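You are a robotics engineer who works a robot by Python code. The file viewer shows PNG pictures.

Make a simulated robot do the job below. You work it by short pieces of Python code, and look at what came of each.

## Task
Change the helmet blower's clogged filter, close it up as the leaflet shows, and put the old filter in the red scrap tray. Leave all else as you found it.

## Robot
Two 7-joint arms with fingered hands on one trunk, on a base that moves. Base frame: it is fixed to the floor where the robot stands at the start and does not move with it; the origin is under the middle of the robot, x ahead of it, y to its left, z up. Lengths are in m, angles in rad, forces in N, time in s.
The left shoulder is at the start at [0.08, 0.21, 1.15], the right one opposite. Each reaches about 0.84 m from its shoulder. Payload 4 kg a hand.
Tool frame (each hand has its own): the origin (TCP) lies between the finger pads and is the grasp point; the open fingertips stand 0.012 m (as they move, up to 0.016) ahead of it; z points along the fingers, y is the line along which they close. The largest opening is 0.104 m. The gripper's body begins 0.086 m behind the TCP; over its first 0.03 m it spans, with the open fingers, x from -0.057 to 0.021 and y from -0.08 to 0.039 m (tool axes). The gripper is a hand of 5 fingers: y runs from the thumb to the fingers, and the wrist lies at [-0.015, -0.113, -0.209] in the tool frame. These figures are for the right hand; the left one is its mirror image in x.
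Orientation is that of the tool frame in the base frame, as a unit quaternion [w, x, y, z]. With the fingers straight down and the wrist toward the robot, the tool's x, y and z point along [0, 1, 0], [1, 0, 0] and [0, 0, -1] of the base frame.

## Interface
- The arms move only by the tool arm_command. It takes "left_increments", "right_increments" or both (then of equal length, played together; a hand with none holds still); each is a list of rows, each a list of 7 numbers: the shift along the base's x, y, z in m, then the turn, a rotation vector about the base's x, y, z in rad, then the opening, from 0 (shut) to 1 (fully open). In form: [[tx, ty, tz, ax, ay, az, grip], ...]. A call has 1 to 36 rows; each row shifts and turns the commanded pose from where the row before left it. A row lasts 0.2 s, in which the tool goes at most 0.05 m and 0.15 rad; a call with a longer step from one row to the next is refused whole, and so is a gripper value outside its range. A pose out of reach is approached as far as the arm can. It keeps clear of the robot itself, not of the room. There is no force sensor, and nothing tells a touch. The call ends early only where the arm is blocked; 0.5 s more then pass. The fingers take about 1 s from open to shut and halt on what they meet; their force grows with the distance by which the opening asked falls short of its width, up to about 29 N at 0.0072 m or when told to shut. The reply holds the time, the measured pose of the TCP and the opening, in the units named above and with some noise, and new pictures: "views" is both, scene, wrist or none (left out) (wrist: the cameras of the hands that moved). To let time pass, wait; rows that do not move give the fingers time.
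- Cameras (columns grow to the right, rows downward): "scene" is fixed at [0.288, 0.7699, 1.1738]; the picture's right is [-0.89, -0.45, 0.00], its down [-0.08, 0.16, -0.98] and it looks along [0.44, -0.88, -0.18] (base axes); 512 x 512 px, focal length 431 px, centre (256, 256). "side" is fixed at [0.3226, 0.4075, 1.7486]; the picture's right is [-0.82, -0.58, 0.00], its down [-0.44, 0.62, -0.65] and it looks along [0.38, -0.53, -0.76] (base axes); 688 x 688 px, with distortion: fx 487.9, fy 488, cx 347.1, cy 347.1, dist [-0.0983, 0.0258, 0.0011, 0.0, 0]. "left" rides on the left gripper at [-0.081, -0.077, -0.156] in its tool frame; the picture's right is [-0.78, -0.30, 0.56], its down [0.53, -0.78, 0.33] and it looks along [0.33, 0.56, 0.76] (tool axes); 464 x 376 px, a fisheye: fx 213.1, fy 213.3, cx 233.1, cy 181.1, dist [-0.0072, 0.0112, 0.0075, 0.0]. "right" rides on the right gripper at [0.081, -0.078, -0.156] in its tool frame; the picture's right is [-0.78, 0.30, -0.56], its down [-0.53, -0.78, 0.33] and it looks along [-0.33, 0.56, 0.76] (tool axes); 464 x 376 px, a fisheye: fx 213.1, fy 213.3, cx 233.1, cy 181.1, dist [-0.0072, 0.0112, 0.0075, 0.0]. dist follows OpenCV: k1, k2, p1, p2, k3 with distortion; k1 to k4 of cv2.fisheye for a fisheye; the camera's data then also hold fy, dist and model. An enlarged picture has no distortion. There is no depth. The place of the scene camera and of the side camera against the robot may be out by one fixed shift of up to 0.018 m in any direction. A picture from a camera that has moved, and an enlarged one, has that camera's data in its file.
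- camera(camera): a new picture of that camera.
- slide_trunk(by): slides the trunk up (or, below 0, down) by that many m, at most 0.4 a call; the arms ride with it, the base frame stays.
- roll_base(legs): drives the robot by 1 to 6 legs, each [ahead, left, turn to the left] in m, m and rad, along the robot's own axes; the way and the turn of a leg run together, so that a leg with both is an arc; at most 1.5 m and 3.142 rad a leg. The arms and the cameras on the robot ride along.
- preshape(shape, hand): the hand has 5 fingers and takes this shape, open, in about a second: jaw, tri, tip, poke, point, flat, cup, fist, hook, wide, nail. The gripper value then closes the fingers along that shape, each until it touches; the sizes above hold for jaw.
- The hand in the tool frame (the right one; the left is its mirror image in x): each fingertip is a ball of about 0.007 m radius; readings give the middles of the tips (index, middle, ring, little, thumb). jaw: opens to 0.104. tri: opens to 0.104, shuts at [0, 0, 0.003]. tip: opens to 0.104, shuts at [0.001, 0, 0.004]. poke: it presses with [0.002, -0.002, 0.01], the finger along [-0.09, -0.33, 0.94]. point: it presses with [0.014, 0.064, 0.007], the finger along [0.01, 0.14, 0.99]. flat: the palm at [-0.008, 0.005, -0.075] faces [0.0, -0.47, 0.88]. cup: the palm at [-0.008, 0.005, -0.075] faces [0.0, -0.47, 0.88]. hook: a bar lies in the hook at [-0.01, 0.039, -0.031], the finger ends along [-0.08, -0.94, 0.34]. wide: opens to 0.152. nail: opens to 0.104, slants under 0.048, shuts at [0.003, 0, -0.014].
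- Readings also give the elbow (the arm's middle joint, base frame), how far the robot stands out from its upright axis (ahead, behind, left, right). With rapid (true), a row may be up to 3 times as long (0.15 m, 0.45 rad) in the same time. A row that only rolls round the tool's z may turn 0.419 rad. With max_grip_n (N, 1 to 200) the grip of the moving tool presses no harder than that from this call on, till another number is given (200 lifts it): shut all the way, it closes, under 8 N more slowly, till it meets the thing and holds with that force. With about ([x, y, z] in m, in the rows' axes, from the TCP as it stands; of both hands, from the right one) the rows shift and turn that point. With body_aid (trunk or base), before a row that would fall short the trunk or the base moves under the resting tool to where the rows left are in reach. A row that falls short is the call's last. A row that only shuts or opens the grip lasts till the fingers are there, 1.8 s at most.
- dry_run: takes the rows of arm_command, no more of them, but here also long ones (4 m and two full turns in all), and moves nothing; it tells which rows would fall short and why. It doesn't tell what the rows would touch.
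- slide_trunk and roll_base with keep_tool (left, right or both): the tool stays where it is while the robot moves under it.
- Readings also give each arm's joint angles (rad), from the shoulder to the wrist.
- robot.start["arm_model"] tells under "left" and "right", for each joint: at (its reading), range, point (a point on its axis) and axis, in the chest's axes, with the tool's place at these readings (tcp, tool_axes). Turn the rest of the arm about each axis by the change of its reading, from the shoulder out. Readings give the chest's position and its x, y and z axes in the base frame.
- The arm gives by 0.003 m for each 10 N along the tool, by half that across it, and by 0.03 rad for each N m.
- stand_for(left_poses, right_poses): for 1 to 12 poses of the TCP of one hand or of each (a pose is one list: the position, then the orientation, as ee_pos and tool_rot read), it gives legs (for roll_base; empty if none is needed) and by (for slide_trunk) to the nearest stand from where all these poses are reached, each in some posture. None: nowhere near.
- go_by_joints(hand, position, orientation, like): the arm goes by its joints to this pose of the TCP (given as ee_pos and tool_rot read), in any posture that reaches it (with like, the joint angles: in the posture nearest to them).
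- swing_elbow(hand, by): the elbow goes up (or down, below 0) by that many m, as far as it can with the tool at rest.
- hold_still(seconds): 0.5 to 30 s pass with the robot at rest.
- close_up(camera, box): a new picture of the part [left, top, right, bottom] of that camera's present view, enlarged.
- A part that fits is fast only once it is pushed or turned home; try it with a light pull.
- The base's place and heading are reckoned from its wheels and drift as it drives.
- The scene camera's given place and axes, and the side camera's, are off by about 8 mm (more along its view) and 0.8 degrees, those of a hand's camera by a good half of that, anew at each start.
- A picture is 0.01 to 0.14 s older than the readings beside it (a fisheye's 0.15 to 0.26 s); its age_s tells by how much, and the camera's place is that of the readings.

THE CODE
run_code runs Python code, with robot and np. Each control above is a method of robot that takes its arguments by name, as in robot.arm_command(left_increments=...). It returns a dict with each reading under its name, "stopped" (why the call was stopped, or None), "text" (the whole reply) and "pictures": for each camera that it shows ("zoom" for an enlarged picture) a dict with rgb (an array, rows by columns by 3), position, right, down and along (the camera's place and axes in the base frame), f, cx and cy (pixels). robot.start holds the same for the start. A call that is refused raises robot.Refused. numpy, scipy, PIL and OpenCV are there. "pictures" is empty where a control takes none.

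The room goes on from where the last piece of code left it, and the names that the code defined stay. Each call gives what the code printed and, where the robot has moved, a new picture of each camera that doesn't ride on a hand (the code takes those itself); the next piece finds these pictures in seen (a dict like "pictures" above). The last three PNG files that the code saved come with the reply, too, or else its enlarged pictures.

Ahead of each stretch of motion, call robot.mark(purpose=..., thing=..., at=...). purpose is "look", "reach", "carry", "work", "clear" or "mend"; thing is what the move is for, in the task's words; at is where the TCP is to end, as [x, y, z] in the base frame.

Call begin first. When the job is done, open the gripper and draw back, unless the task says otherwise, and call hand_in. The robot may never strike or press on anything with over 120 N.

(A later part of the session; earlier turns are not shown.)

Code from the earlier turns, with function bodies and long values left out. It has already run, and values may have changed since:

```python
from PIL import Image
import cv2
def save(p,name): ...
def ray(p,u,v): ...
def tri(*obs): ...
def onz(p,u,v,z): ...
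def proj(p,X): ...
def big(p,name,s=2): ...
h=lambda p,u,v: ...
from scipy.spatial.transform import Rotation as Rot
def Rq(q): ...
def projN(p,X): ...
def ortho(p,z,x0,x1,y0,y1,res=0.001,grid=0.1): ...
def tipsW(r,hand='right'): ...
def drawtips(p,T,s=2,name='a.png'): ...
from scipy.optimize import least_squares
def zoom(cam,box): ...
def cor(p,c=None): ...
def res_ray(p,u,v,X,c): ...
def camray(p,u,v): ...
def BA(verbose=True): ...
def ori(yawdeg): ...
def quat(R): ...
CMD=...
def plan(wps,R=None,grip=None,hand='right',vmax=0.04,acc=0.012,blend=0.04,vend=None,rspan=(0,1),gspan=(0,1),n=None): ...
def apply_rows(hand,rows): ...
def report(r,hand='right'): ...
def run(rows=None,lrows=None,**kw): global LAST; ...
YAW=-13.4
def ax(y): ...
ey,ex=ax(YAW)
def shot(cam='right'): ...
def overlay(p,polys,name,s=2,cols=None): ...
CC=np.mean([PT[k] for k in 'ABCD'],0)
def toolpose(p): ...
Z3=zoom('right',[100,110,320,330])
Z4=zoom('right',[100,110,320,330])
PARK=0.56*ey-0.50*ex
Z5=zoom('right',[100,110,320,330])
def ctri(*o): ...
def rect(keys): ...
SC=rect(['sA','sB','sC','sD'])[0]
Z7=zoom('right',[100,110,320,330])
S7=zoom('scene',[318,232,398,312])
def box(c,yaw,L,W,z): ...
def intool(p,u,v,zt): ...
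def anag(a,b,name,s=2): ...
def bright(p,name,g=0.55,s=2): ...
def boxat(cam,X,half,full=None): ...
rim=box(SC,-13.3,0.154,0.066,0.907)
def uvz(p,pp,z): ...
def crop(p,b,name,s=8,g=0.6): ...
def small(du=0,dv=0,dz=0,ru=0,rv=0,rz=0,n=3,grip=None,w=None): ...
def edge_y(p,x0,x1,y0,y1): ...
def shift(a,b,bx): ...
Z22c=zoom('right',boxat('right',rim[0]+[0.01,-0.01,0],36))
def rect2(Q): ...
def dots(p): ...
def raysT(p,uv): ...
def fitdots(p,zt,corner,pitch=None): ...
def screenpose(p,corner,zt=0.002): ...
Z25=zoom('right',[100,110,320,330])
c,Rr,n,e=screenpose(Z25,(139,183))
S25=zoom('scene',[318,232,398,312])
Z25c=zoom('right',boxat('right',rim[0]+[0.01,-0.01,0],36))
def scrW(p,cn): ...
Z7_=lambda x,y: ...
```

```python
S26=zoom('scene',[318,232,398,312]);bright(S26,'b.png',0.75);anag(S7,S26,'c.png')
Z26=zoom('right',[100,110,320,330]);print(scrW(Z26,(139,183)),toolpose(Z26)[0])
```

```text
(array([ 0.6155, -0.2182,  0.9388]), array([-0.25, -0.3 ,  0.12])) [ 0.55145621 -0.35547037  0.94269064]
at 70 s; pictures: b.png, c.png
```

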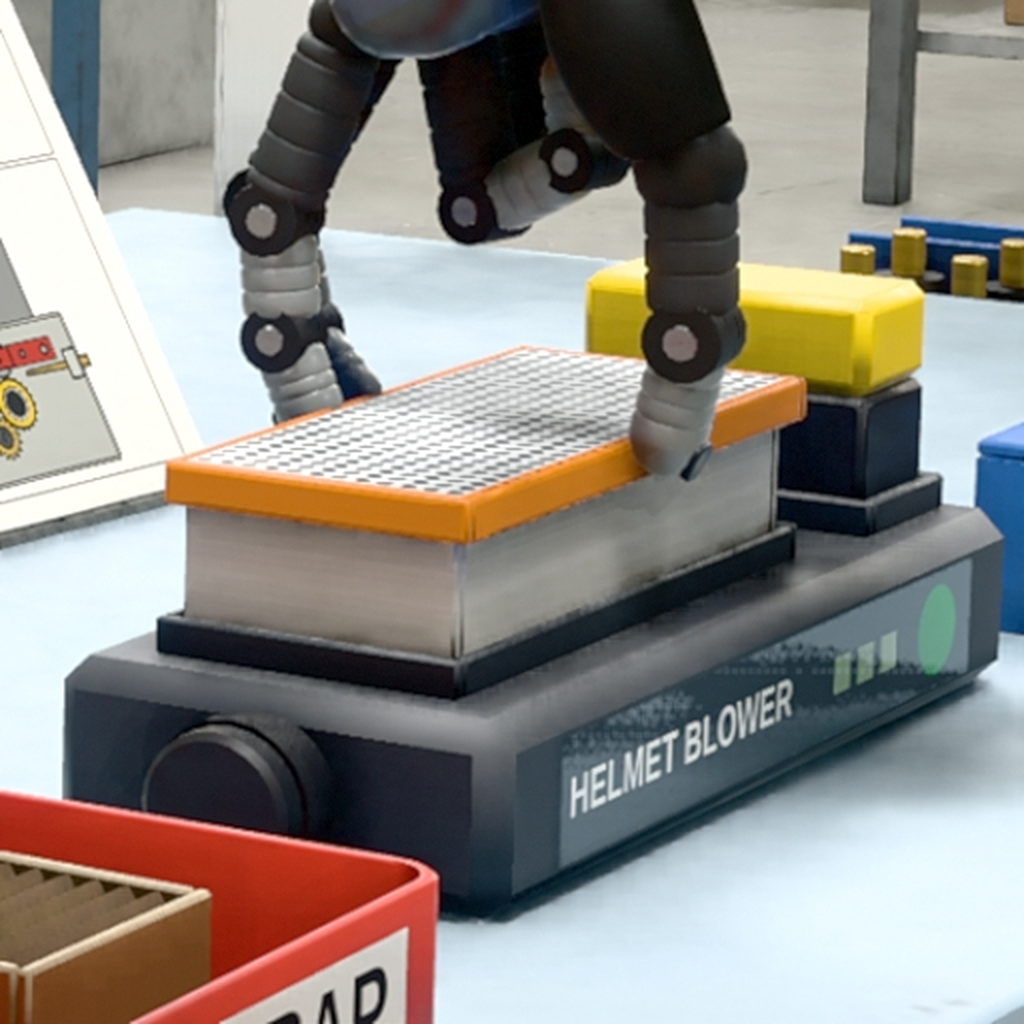

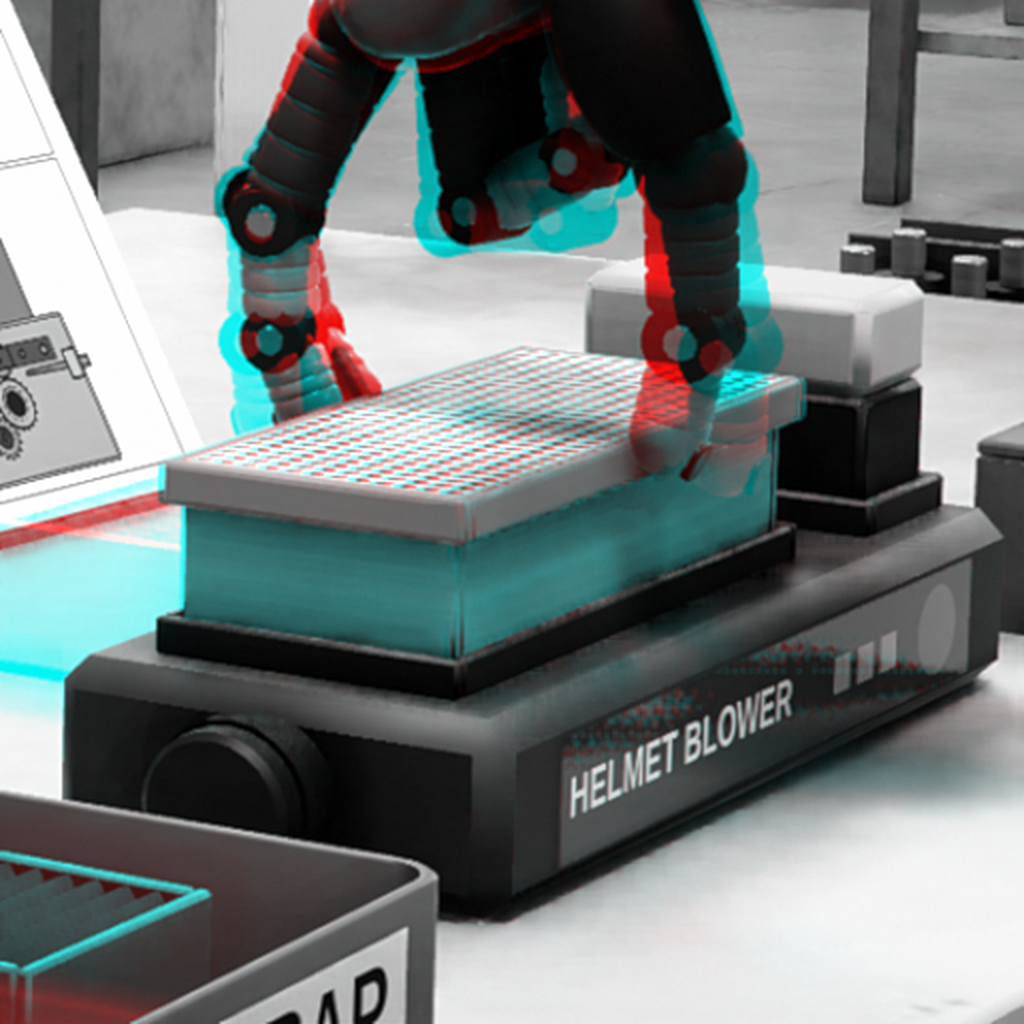

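```python
r=run(small(du=0.0012,dv=0.0003,dz=-0.0008,rz=-0.2,n=2))
S27a=zoom('scene',[318,232,398,312])
robot.mark(purpose='clear',thing='filter screen',at=[float(CMD['right'][0][0]),float(CMD['right'][0][1]),1.0])
r=run([[0,0,0,0,0,0,0.80]])
```

```text
t 70.8 stopped None pos [ 0.5517 -0.3557  0.9431] err mm [-2.2  0.5  2.9] rot err deg [-0.11  0.12  0.04] w 0.0619
  tips [[0.0088, 0.0363, 0.0048], [-0.0091, 0.0382, 0.0037], [-0.025, -0.0043, -0.0656], [-0.036, -0.0059, -0.0697], [-0.0002, -0.0387, 0.0033]]
t 72.3 stopped None pos [ 0.5527 -0.3563  0.941 ] err mm [-1.2 -0.1  0.8] rot err deg [-0.18  0.21  0.13] w 0.0847
  tips [[0.0087, 0.0488, 0.0041], [-0.0089, 0.0491, 0.0043], [-0.0255, -0.0063, -0.0573], [-0.0358, -0.0082, -0.0627], [-0.0002, -0.0503, 0.0032]]
at 72 s; pictures: scene, side, 164_zoom.png
```

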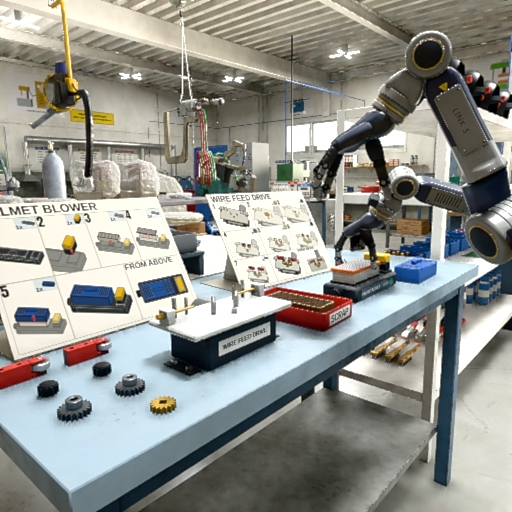

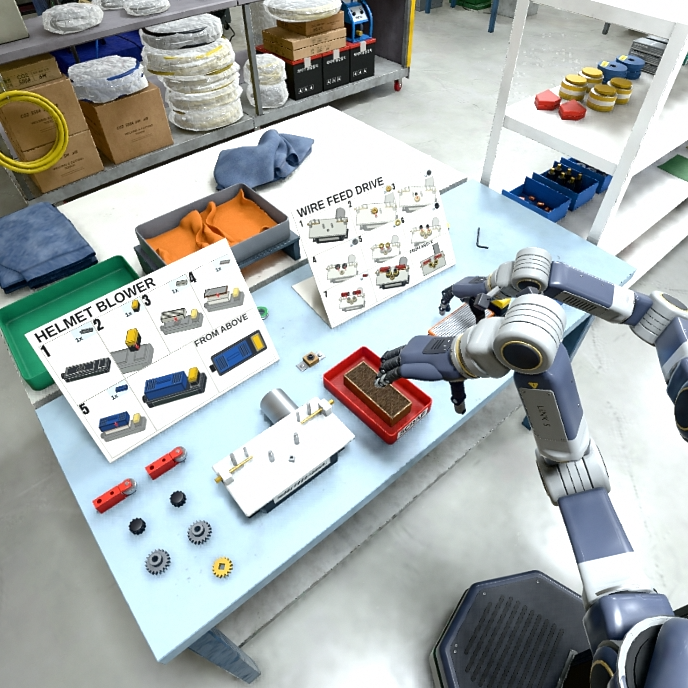

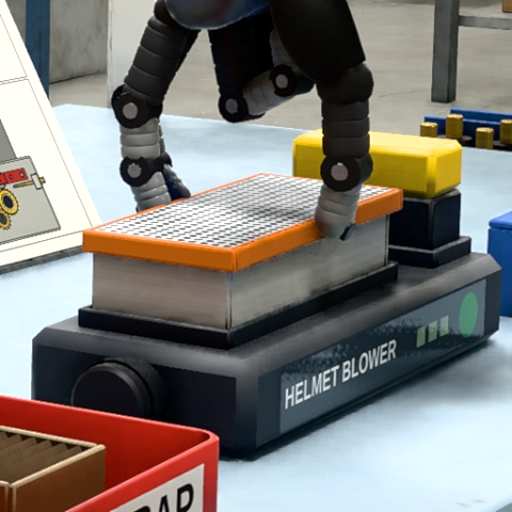

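```python
S27=zoom('scene',[318,232,398,312]);anag(S7,S27,'a.png')
Z27=zoom('right',[100,110,320,330]);print(scrW(Z27,(141,180)),toolpose(Z27)[0])
Z27c=zoom('right',boxat('right',rim[0]+[0.01,-0.01,0],36));bright(Z27c,'b.png')
for nm,bx in (('B',[72,222,110,256]),('A',[205,240,255,268]),('D',[380,182,410,212]),('base',[290,340,400,410])):
    print(nm,shift(S7,S27a,bx),shift(S7,S27,bx))
D27=zoom('side',[505,245,595,335]);overlay(D27,[box(PARK+0.002*ey,YAW,0.163,0.0726,0.9045)],'c.png',s=1)
```

```text
(array([ 0.6218, -0.2189,  0.939 ]), array([ 0.1 , -0.22,  0.03])) [ 0.55313286 -0.35650664  0.94134752]
B (3.68, 0.61, 0.901) (1.99, 0.28, 0.907)
A (3.85, 0.12, 0.983) (1.53, -0.16, 0.971)
D (1.98, -0.2, 0.868) (0.57, -0.53, 0.864)
base (0.18, 0.09, 0.994) (0.18, 0.09, 0.989)
at 72 s; pictures: a.png, b.png, c.png
```

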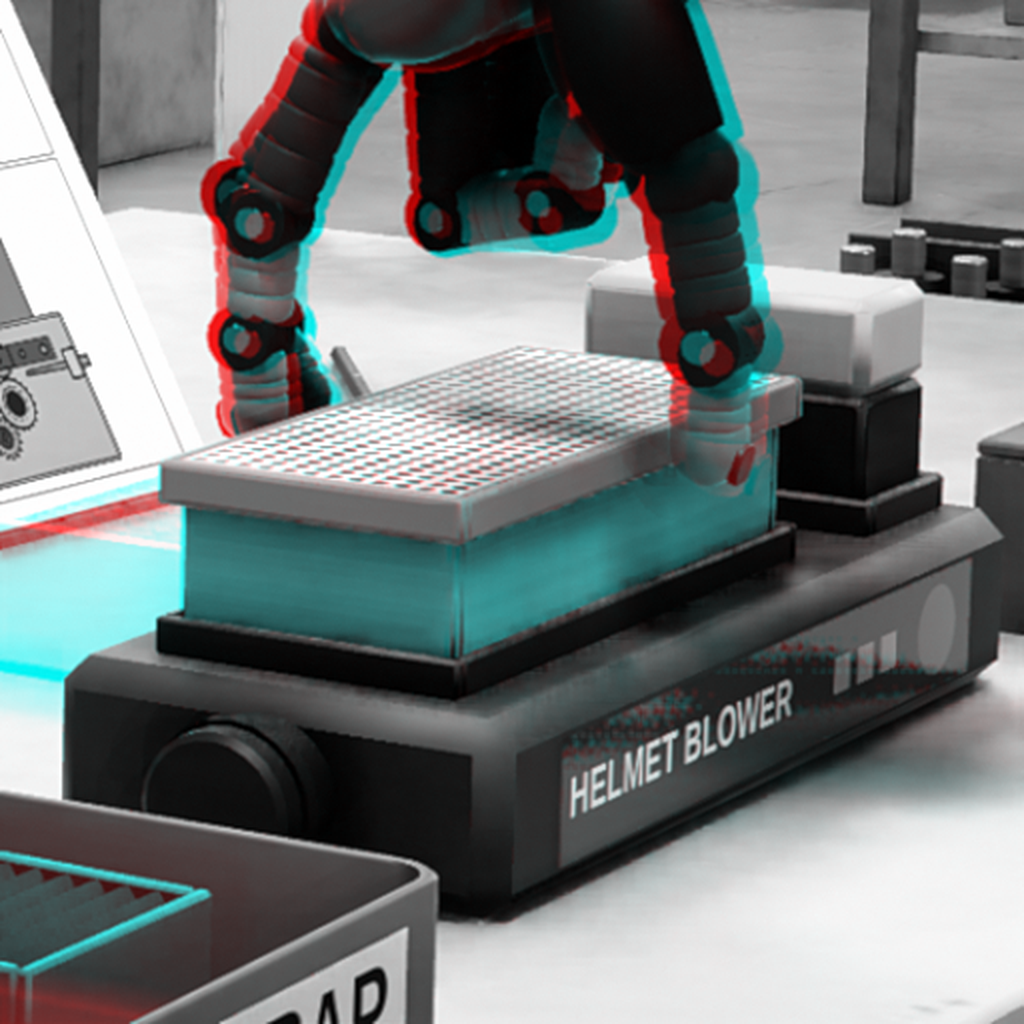

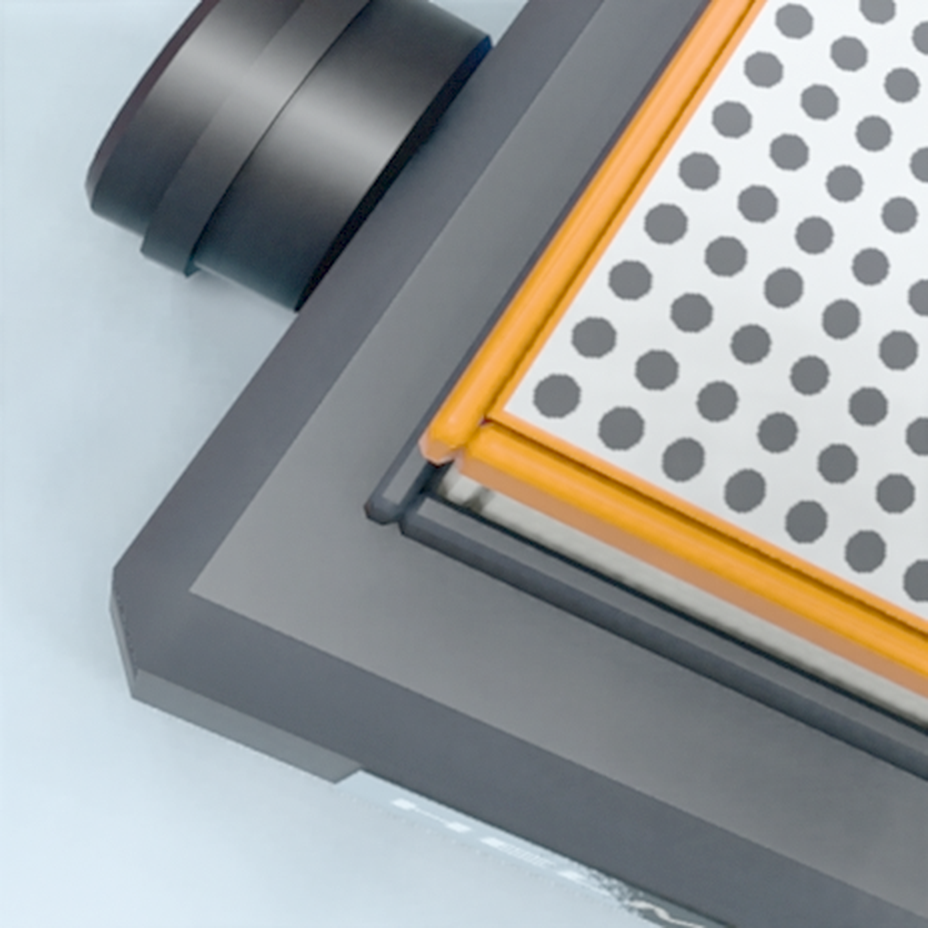

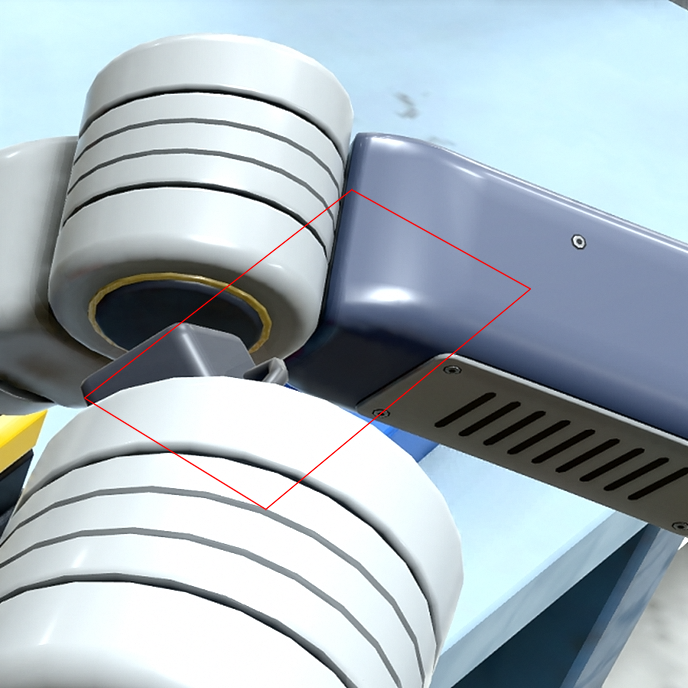

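```python
print('screen',scrW(Z27,(138,187)),'rim',uvz(Z27c,[(365,506)],0.9035),'base corner',uvz(Z27c,[(191,590)],0.9))
tg=PARK+0.0015*ey;tg[2]=0.890
robot.mark(purpose='reach',thing='blower cover',at=[float(x) for x in tg])
c=CMD['right'][0]
rows=plan([[c[0],c[1],1.005],[tg[0],tg[1],1.0],tg],R=ori(YAW),rspan=(0.2,0.7),grip=0.92,gspan=(0.1,0.5),vmax=0.045,acc=0.012,vend=0.006,blend=0.035)
print(len(rows))
r=run(rows)
```

```text
screen (array([ 0.6168, -0.2189,  0.9389]), array([ 0.09, -0.13,  0.01])) rim [[0.5862, -0.1403]] base corner [[0.5756, -0.1328]]
15
t 75.7 stopped None pos [ 0.428  -0.6153  0.8915] err mm [-2.3  1.2  1.5] rot err deg [0.25 0.05 0.  ] w 0.0955
  tips [[0.0091, 0.0551, 0.0047], [-0.0086, 0.0548, 0.0038], [-0.0255, -0.0072, -0.0547], [-0.0374, -0.0087, -0.0615], [0.0002, -0.0562, 0.0026]]
at 76 s; pictures: scene, side
```

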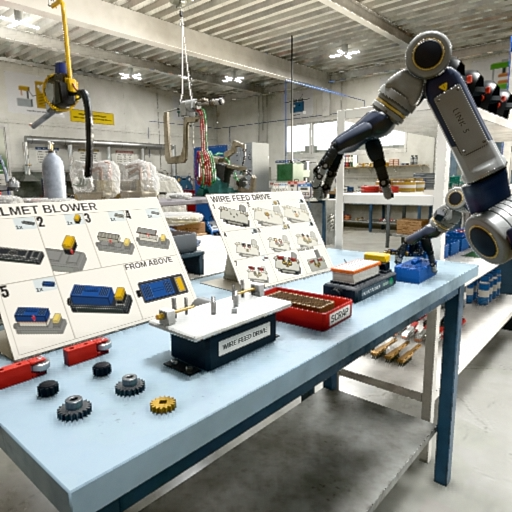

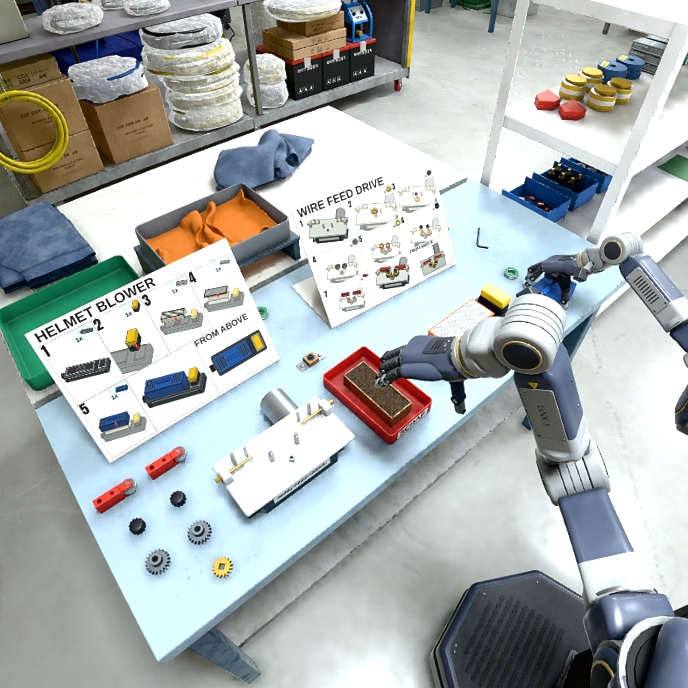

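```python
Z28=zoom('right',[100,110,320,330]);print(toolpose(Z28)[0]);anag(Z5,Z28,'a.png')
S28=zoom('scene',[318,232,398,312])
D28=zoom('side',[405,270,505,370]);big(D28,'b.png',1)
```

```text
[ 0.42927285 -0.61535295  0.88988727]
at 76 s; pictures: a.png, b.png
```

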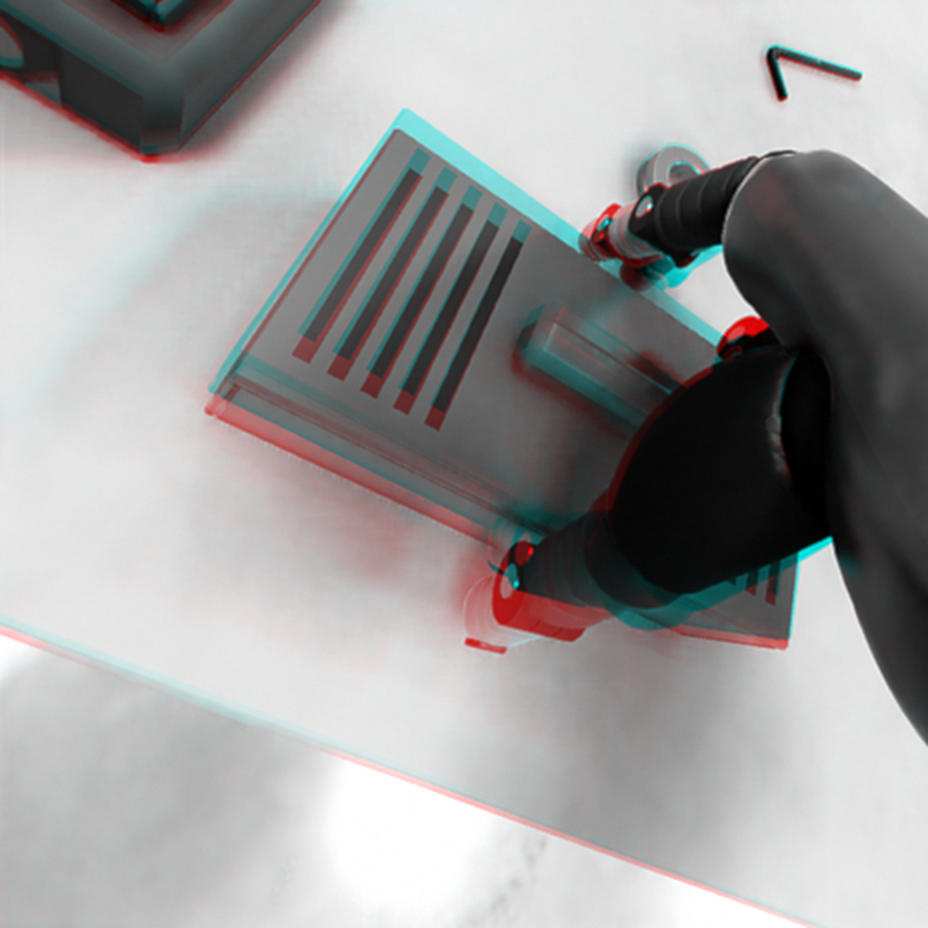

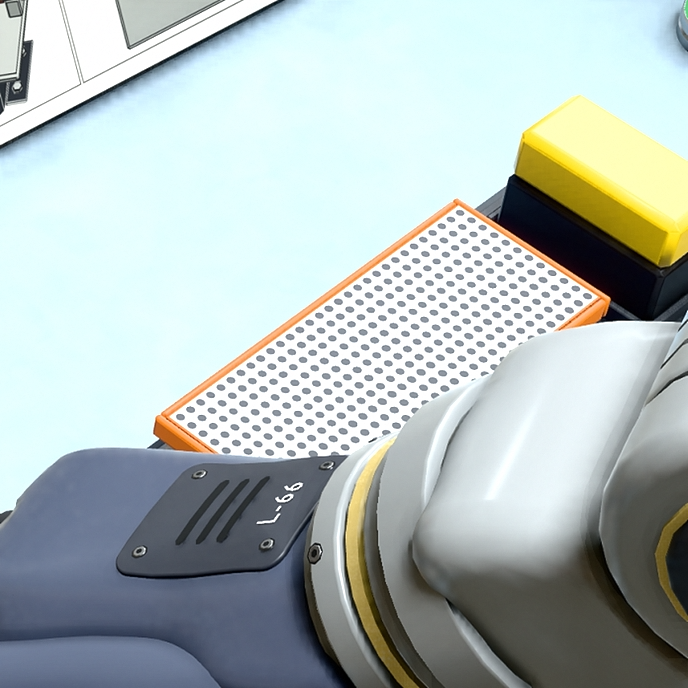

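```python
r=run([[0,0,0,0,0,0,0.0]],max_grip_n=200)
```

```text
t 77.2 stopped None pos [ 0.428  -0.6152  0.8918] err mm [-2.3  1.3  1.8] rot err deg [0.25 0.05 0.  ] w 0.0713
  tips [[0.0088, 0.0415, 0.0038], [-0.0093, 0.0425, 0.0041], [-0.0245, -0.0071, -0.0552], [-0.0363, -0.0081, -0.0621], [-0.0001, -0.0441, 0.0032]]
at 77 s; pictures: scene, side
```

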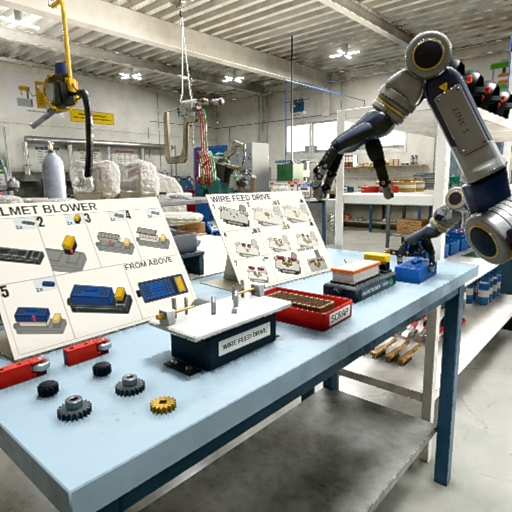

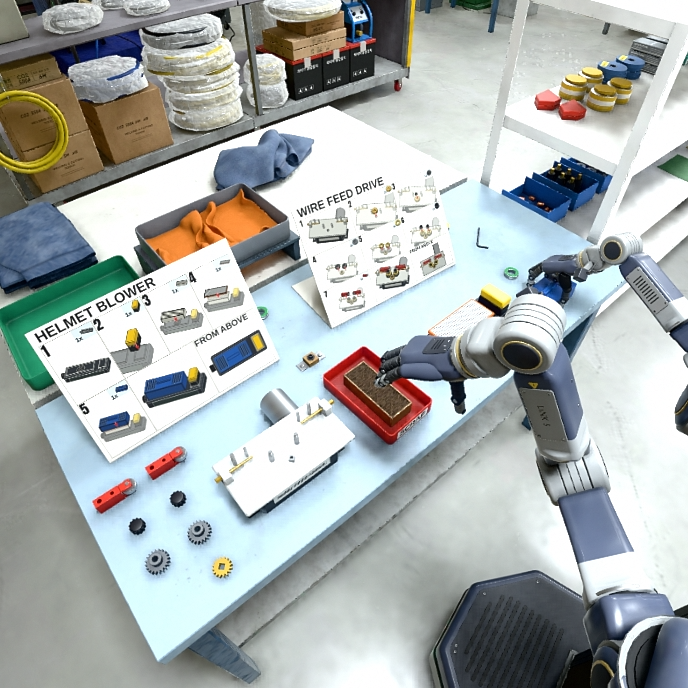

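```python
Z29=zoom('right',[100,110,320,330]);print(toolpose(Z29)[0]);anag(Z3,Z29,'a.png')
def planeimg(p,c,Rr,res=0.0004):
    xs=np.arange(0.09,-0.09,-res);ys=np.arange(0.045,-0.045,-res);XX,YY=np.meshgrid(xs,ys)
    t,R=toolpose(p);W=t+R.apply(c+Rr.apply(np.stack([XX.ravel(),YY.ravel(),0*XX.ravel()],1)))
    uv=projN(cor(p),W).reshape(*XX.shape,2).astype(np.float32)
    return cv2.remap(np.ascontiguousarray(p['rgb']),uv[...,0],uv[...,1],cv2.INTER_CUBIC),XX,YY
t3,R3=toolpose(Z3);cv0=R3.inv().apply(np.array([CC[0],CC[1],0.9447])-t3);Rv0=R3.inv()*ori(YAW);print(cv0,np.degrees(Rv0.as_rotvec()))
im3,XX,YY=planeimg(Z3,cv0,Rv0);im29,_,_=planeimg(Z29,cv0,Rv0)
Image.fromarray(np.vstack([im3,im29])).resize((900,900),Image.LANCZOS).save('b.png')
```

```text
[ 0.42927429 -0.61531204  0.89012376]
[-0.00063427 -0.00040829 -0.01485199] [-0.37038142 -0.26830387  0.07827733]
at 77 s; pictures: a.png, b.png
```

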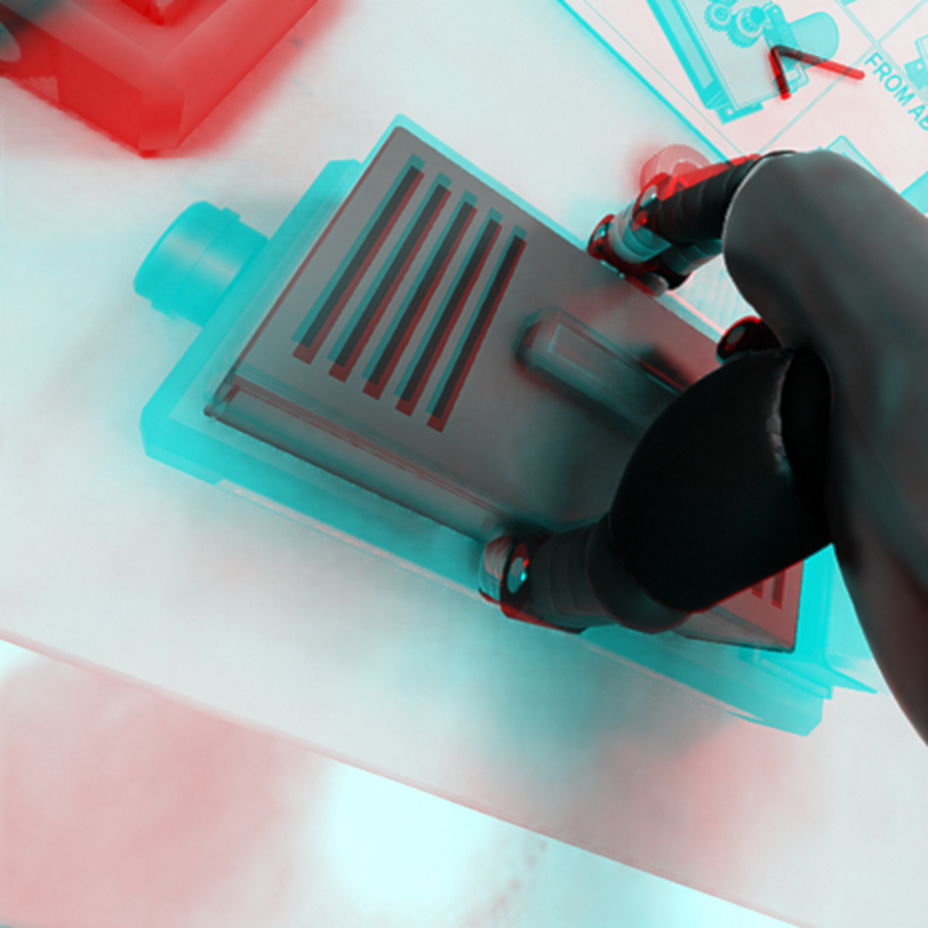

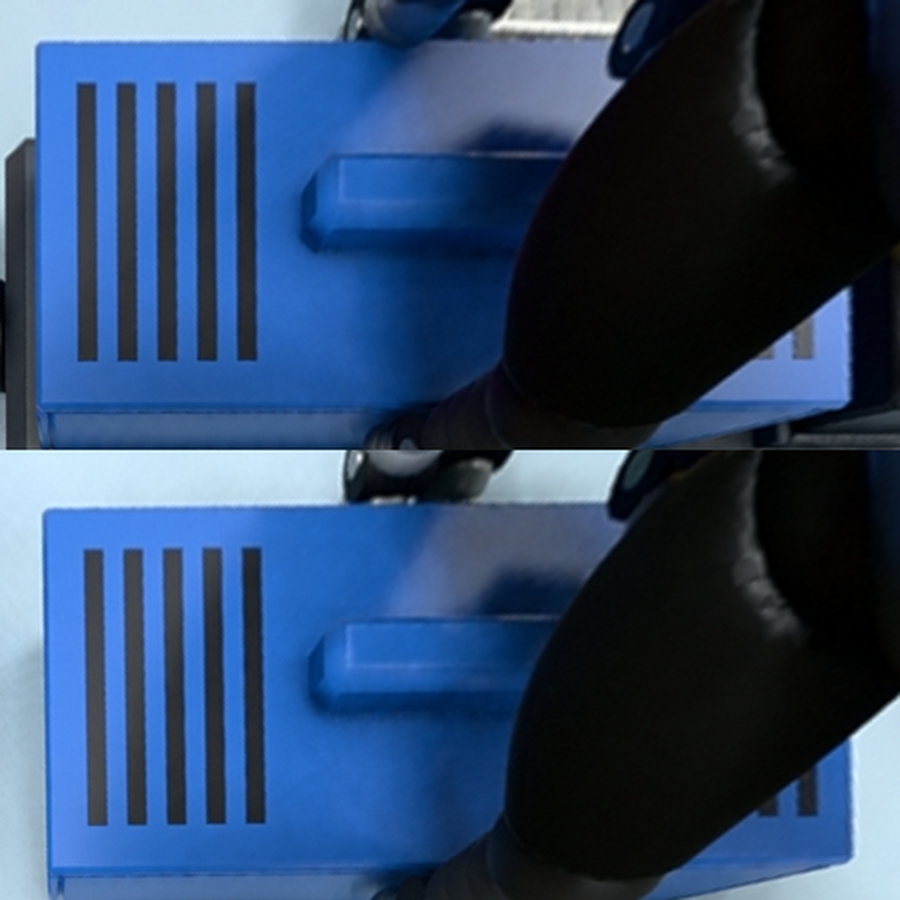

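```python
tg=np.array([SC[0],SC[1],0.9745])+0.0002*ey+0.0003*ex;print(tg,CC)
robot.mark(purpose='carry',thing='blower cover',at=[float(tg[0]),float(tg[1]),0.931])
c=CMD['right'][0]
rows=[[0,0,0,0,0,0,0.0]]*2+plan([[c[0],c[1],1.025],[tg[0],tg[1],1.02],tg],R=ori(YAW-0.3),rspan=(0.3,0.8),vmax=0.04,acc=0.008,vend=0.004,blend=0.03)
print(len(rows))
r=run(rows)
```

```text
[ 0.55092486 -0.3546586   0.9745    ] [ 0.54928615 -0.35679113  0.94496694]
21
t 81.8 stopped None pos [ 0.5495 -0.3546  0.9766] err mm [-1.4  0.1  2.1] rot err deg [0.25 0.05 0.3 ] w 0.0663
  tips [[0.0071, 0.0426, 0.0043], [-0.0093, 0.0425, 0.0041], [-0.0252, -0.0052, -0.0659], [-0.0367, -0.0062, -0.0714], [0.0004, -0.041, 0.0026]]
at 82 s; pictures: scene, side
```

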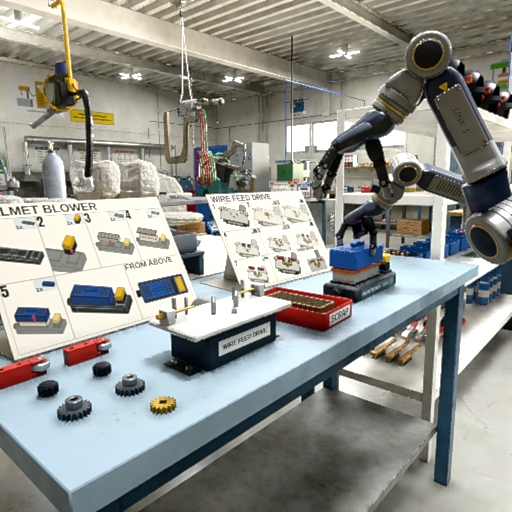

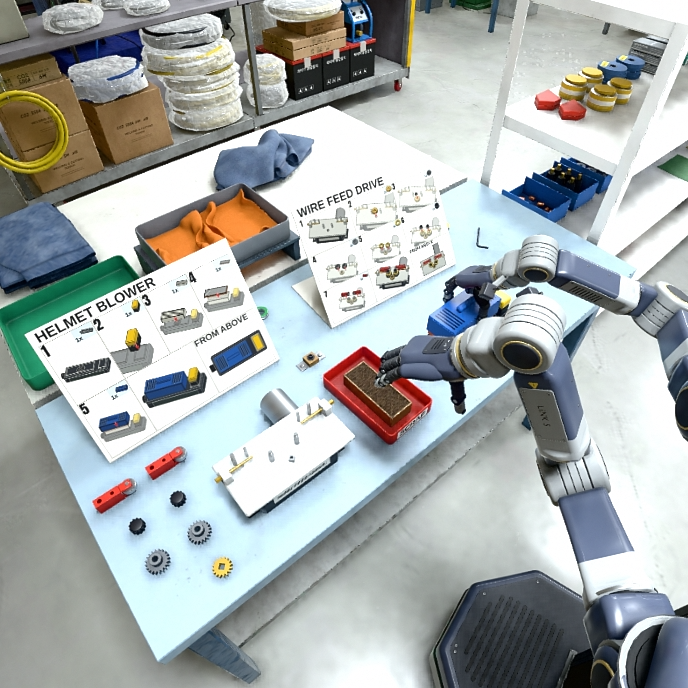

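```python
Z30=zoom('right',[100,110,320,330]);print(toolpose(Z30)[0])
S30=zoom('scene',[318,232,398,312]);bright(S30,'b.png',0.75)
Z30c=zoom('right',boxat('right',rim[0]+[0.01,-0.01,0],36));bright(Z30c,'a.png')
def slitcorners(p,c,Rr):
    res=0.0002;im,XX,YY=planeimg(p,c,Rr,res);b=im[...,2].astype(np.float32)
    bg=cv2.morphologyEx(b,cv2.MORPH_CLOSE,np.ones((1,35),np.uint8));m=((b<0.62*bg)&(bg>80)).astype(np.uint8)
    m=cv2.morphologyEx(m,cv2.MORPH_OPEN,np.ones((7,7),np.uint8))
    n,lab,st,ce=cv2.connectedComponentsWithStats(m);out=[]
    for i in range(1,n):
        x,y,w,hh,a=st[i]
        if 14<=w<=30 and 255<hh<300 and x<300:
            yy,xx=np.nonzero(lab==i);k=np.polyfit(yy,xx,1)
            cols=[np.nonzero(lab[:,j]==i)[0] for j in range(x,x+w)]
            xt=np.polyval(k,y);xb=np.polyval(k,y+hh)
            yt=np.mean([np.nonzero(lab[:,int(xt)+j]==i)[0].min() for j in range(-3,4)]);yb=np.mean([np.nonzero(lab[:,int(xb)+j]==i)[0].max() for j in range(-3,4)])
            out.append((xt,yt,xb,yb))
    out.sort();pts=[]
    for xt,yt,xb,yb in out: pts+=[(xt,yt),(xb,yb)]
    rr=[]
    for i in range(1,n):
        x,y,w,hh,a=st[i]
        if 14<=w<=30 and x>770 and hh>20 and 330<y+hh<395:
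            yy,xx=np.nonzero(lab==i);k=(yy>yy.max()-15);xb=xx[k].mean();rr.append((xb,np.mean([np.nonzero(lab[:,int(xb)+j]==i)[0].max() for j in range(-3,4)])))
    rr.sort();pts+=rr[-1:]
    pts=np.array(pts);return np.stack([0.09-pts[:,0]*res,0.045-pts[:,1]*res,0*pts[:,0]],1)
M3=slitcorners(Z3,cv0,Rv0);print((M3*1000).round(1).tolist())
def coverpose(p):
    Q=slitcorners(p,cv0,Rv0);n=len(Q);W=cv0+Rv0.apply(Q)
    t,R=toolpose(p);o=R.inv().apply(cor(p)['position']-t);d=W-o;d/=np.linalg.norm(d,axis=1)[:,None]
    def f(x): return np.r_[np.cross(x[:3]+Rot.from_rotvec(x[3:]).apply(M3[:n])-o,d).ravel()/0.0001,(x[3:5]-Rv0.as_rotvec()[:2])/0.03]
    s=least_squares(f,np.r_[cv0,Rv0.as_rotvec()],x_scale=[1e-3]*3+[1e-2]*3);return s.x[:3],Rot.from_rotvec(s.x[3:]),n,np.sqrt(np.mean(s.fun**2))*0.1
def covW(p):
    c,Rr,n,e=coverpose(p);t,R=toolpose(p);W=t+R.apply(c)
    return 'hand',(c*1000).round(1),np.degrees(Rr.as_rotvec()).round(2),'world',np.array([W@ey,W@ex,W[2]]).round(4),np.degrees((R*Rr*ori(YAW).inv()).as_rotvec()).round(2),n,round(e,2)
for nm,p in (('Z3',Z3),('Z4',Z4),('Z29',Z29),('Z30',Z30)): print(nm,*covW(p))
crop(Z3,[60,140,180,260],'c.png')
```

```text
[ 0.55067407 -0.3533768   0.97432634]
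[[72.9, 28.4, 0.0], [72.6, -26.8, 0.0], [64.9, 28.4, 0.0], [64.7, -26.8, 0.0], [56.9, 28.4, 0.0], [56.7, -26.8, 0.0], [49.0, 28.4, 0.0], [48.8, -26.8, 0.0], [41.1, 28.4, 0.0], [40.8, -26.8, 0.0], [-70.4, -26.2, 0.0]]
Z3 hand [ -0.6  -0.4 -14.9] [-0.37 -0.27  0.08] world [ 0.617  -0.2198  0.9447] [-0. -0.  0.] 11 0.0
Z4 hand [ -0.5   0.7 -15. ] [-1.13 -0.01  0.37] world [ 0.6182 -0.2192  0.9633] [ 0.02 -1.12 -0.32] 10 0.04
Z29 hand [ -2.4  -2.4 -14. ] [-0.28 -0.13 -0.5 ] world [ 0.5578 -0.5015  0.9041] [ 0.01 -0.28  0.35] 11 0.03
Z30 hand [ -2.6  -0.7 -13.7] [-0.73 -0.17 -0.41] world [ 0.6169 -0.2188  0.988 ] [-0.17 -0.65  0.3 ] 11 0.04
at 82 s; pictures: b.png, a.png, c.png
```

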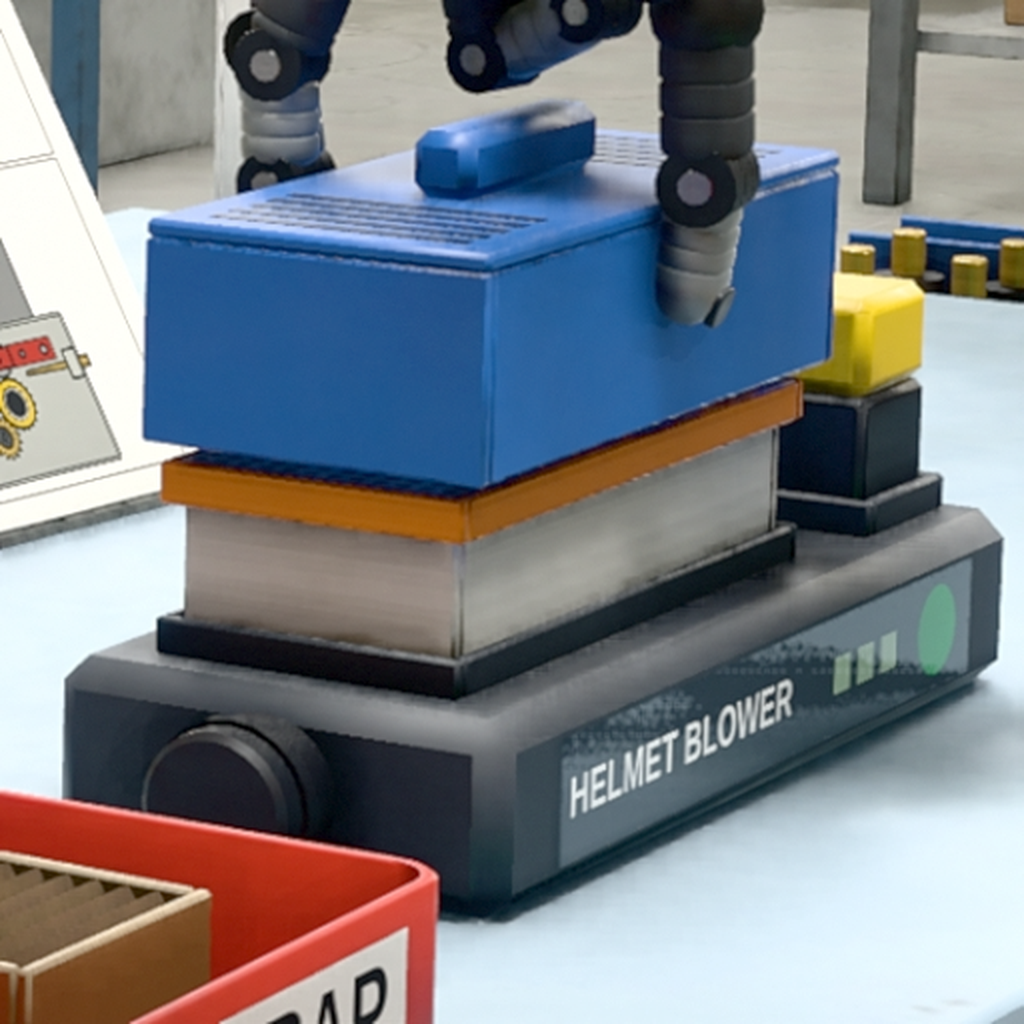

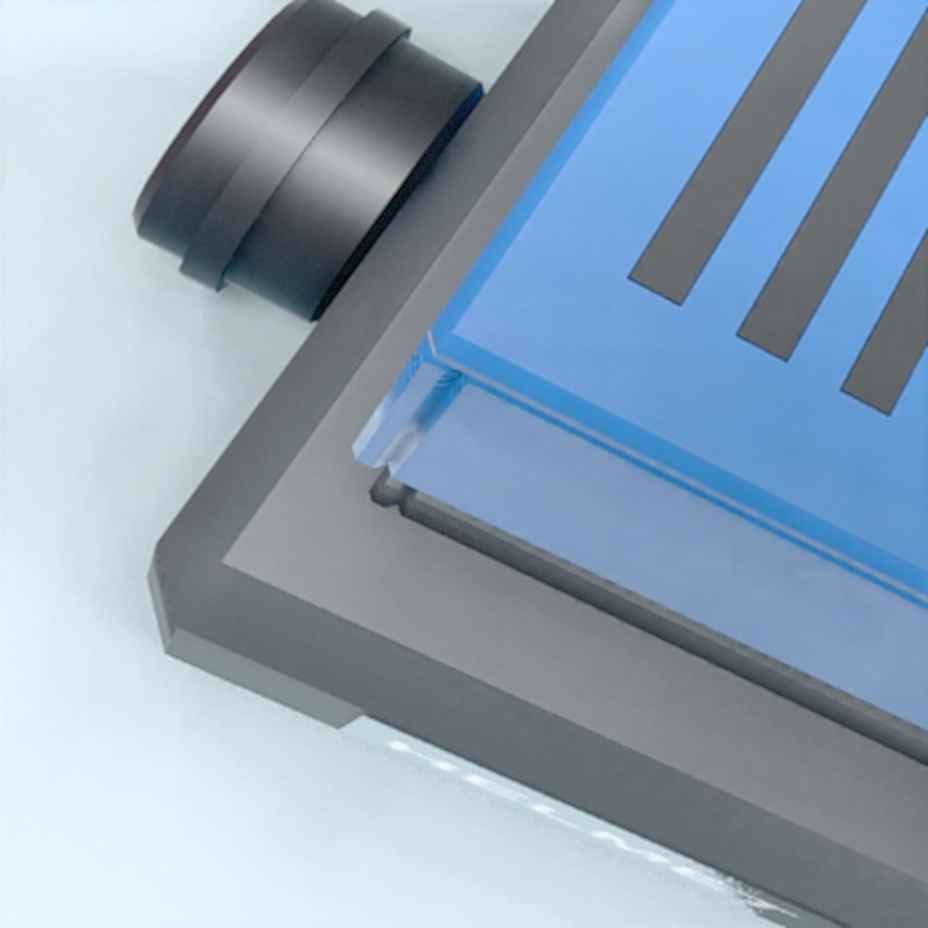

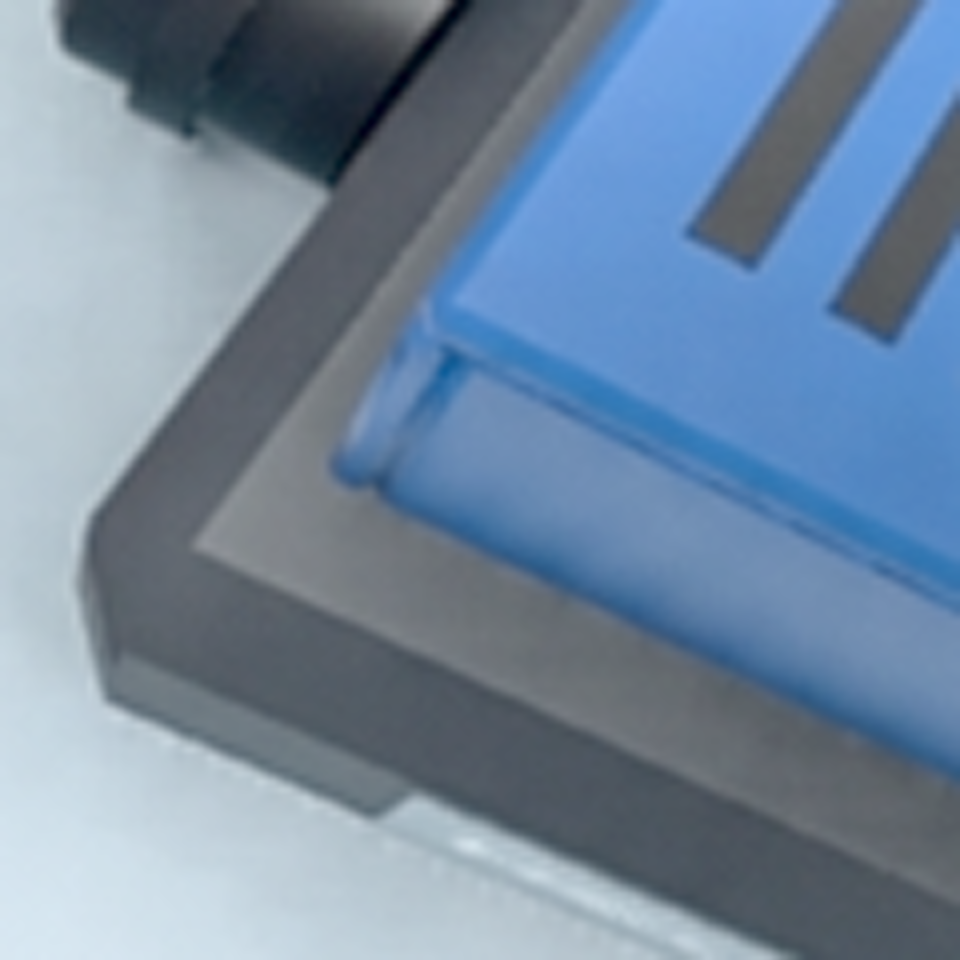

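```python
z3=lambda x,y:(2*(60+x/8),2*(140+y/8))
print('Z3 base corner',uvz(Z3,[z3(190,545)],0.9),'cover left/near bottom',uvz(Z3,[z3(330,462),z3(385,505),z3(960,783)],0.9005))
print('now base corner',uvz(Z30c,[(221,561),(617,0),(928,893)],0.9),'cover left/near bottom',uvz(Z30c,[(351,451),(396,482),(928,731)],0.9435),'rim',uvz(Z30c,[(370,492)],0.9035))
```

```text
Z3 base corner [[0.5737, -0.1332]] cover left/near bottom [[0.5811, -0.1368], [0.5803, -0.1408], [0.5805, -0.1806]]
now base corner [[0.5751, -0.132], [0.6438, -0.1318], [0.5741, -0.2088]] cover left/near bottom [[0.5806, -0.1362], [0.58, -0.1403], [0.5805, -0.189]] rim [[0.5856, -0.1395]]
at 82 s; pictures: none, as the robot has not moved
```

```python
robot.mark(purpose='work',thing='blower cover',at=[float(CMD['right'][0][0]),float(CMD['right'][0][1]),0.931])
r=run(small(du=0.0019,dv=0.0001,dz=-0.0025,rv=0.5,rz=-0.15,n=2))
```

```text
t 82.7 stopped None pos [ 0.5512 -0.3556  0.9756] err mm [-1.6 -0.6  3.6] rot err deg [-0.13  0.09 -0.21] w 0.0663
  tips [[0.0071, 0.0426, 0.0043], [-0.0093, 0.0425, 0.0041], [-0.0252, -0.0052, -0.0659], [-0.0367, -0.0062, -0.0714], [0.0004, -0.041, 0.0026]]
at 83 s; pictures: scene, side
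```

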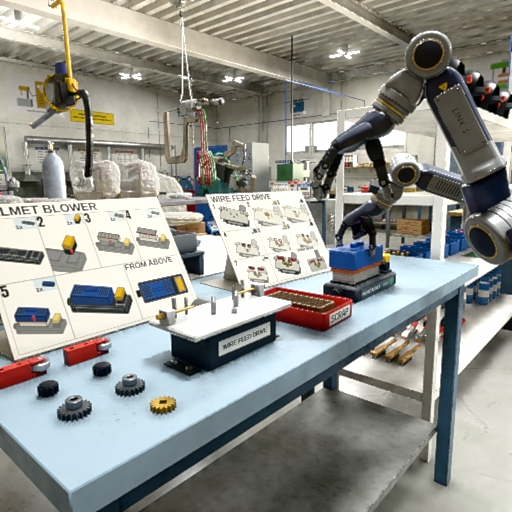

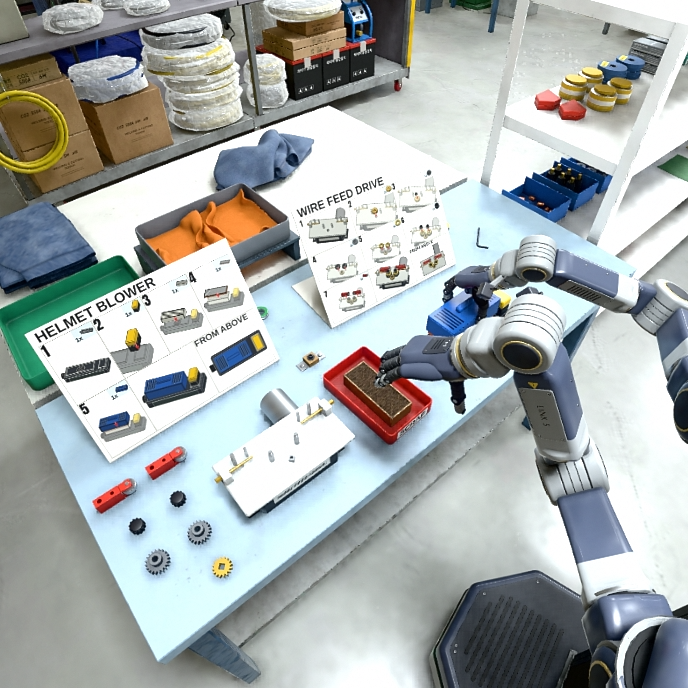

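```python
S31=zoom('scene',[318,232,398,312]);bright(S31,'b.png',0.75)
Z31c=zoom('right',boxat('right',rim[0]+[0.01,-0.01,0],36));bright(Z31c,'a.png')
Z31=zoom('right',[100,110,320,330]);print(*covW(Z31))
```

```text
hand [ -2.6  -0.7 -13.7] [-0.73 -0.19 -0.4 ] world [ 0.6186 -0.2188  0.9874] [-0.26 -0.06 -0.27] 11 0.04
at 83 s; pictures: b.png, a.png
```

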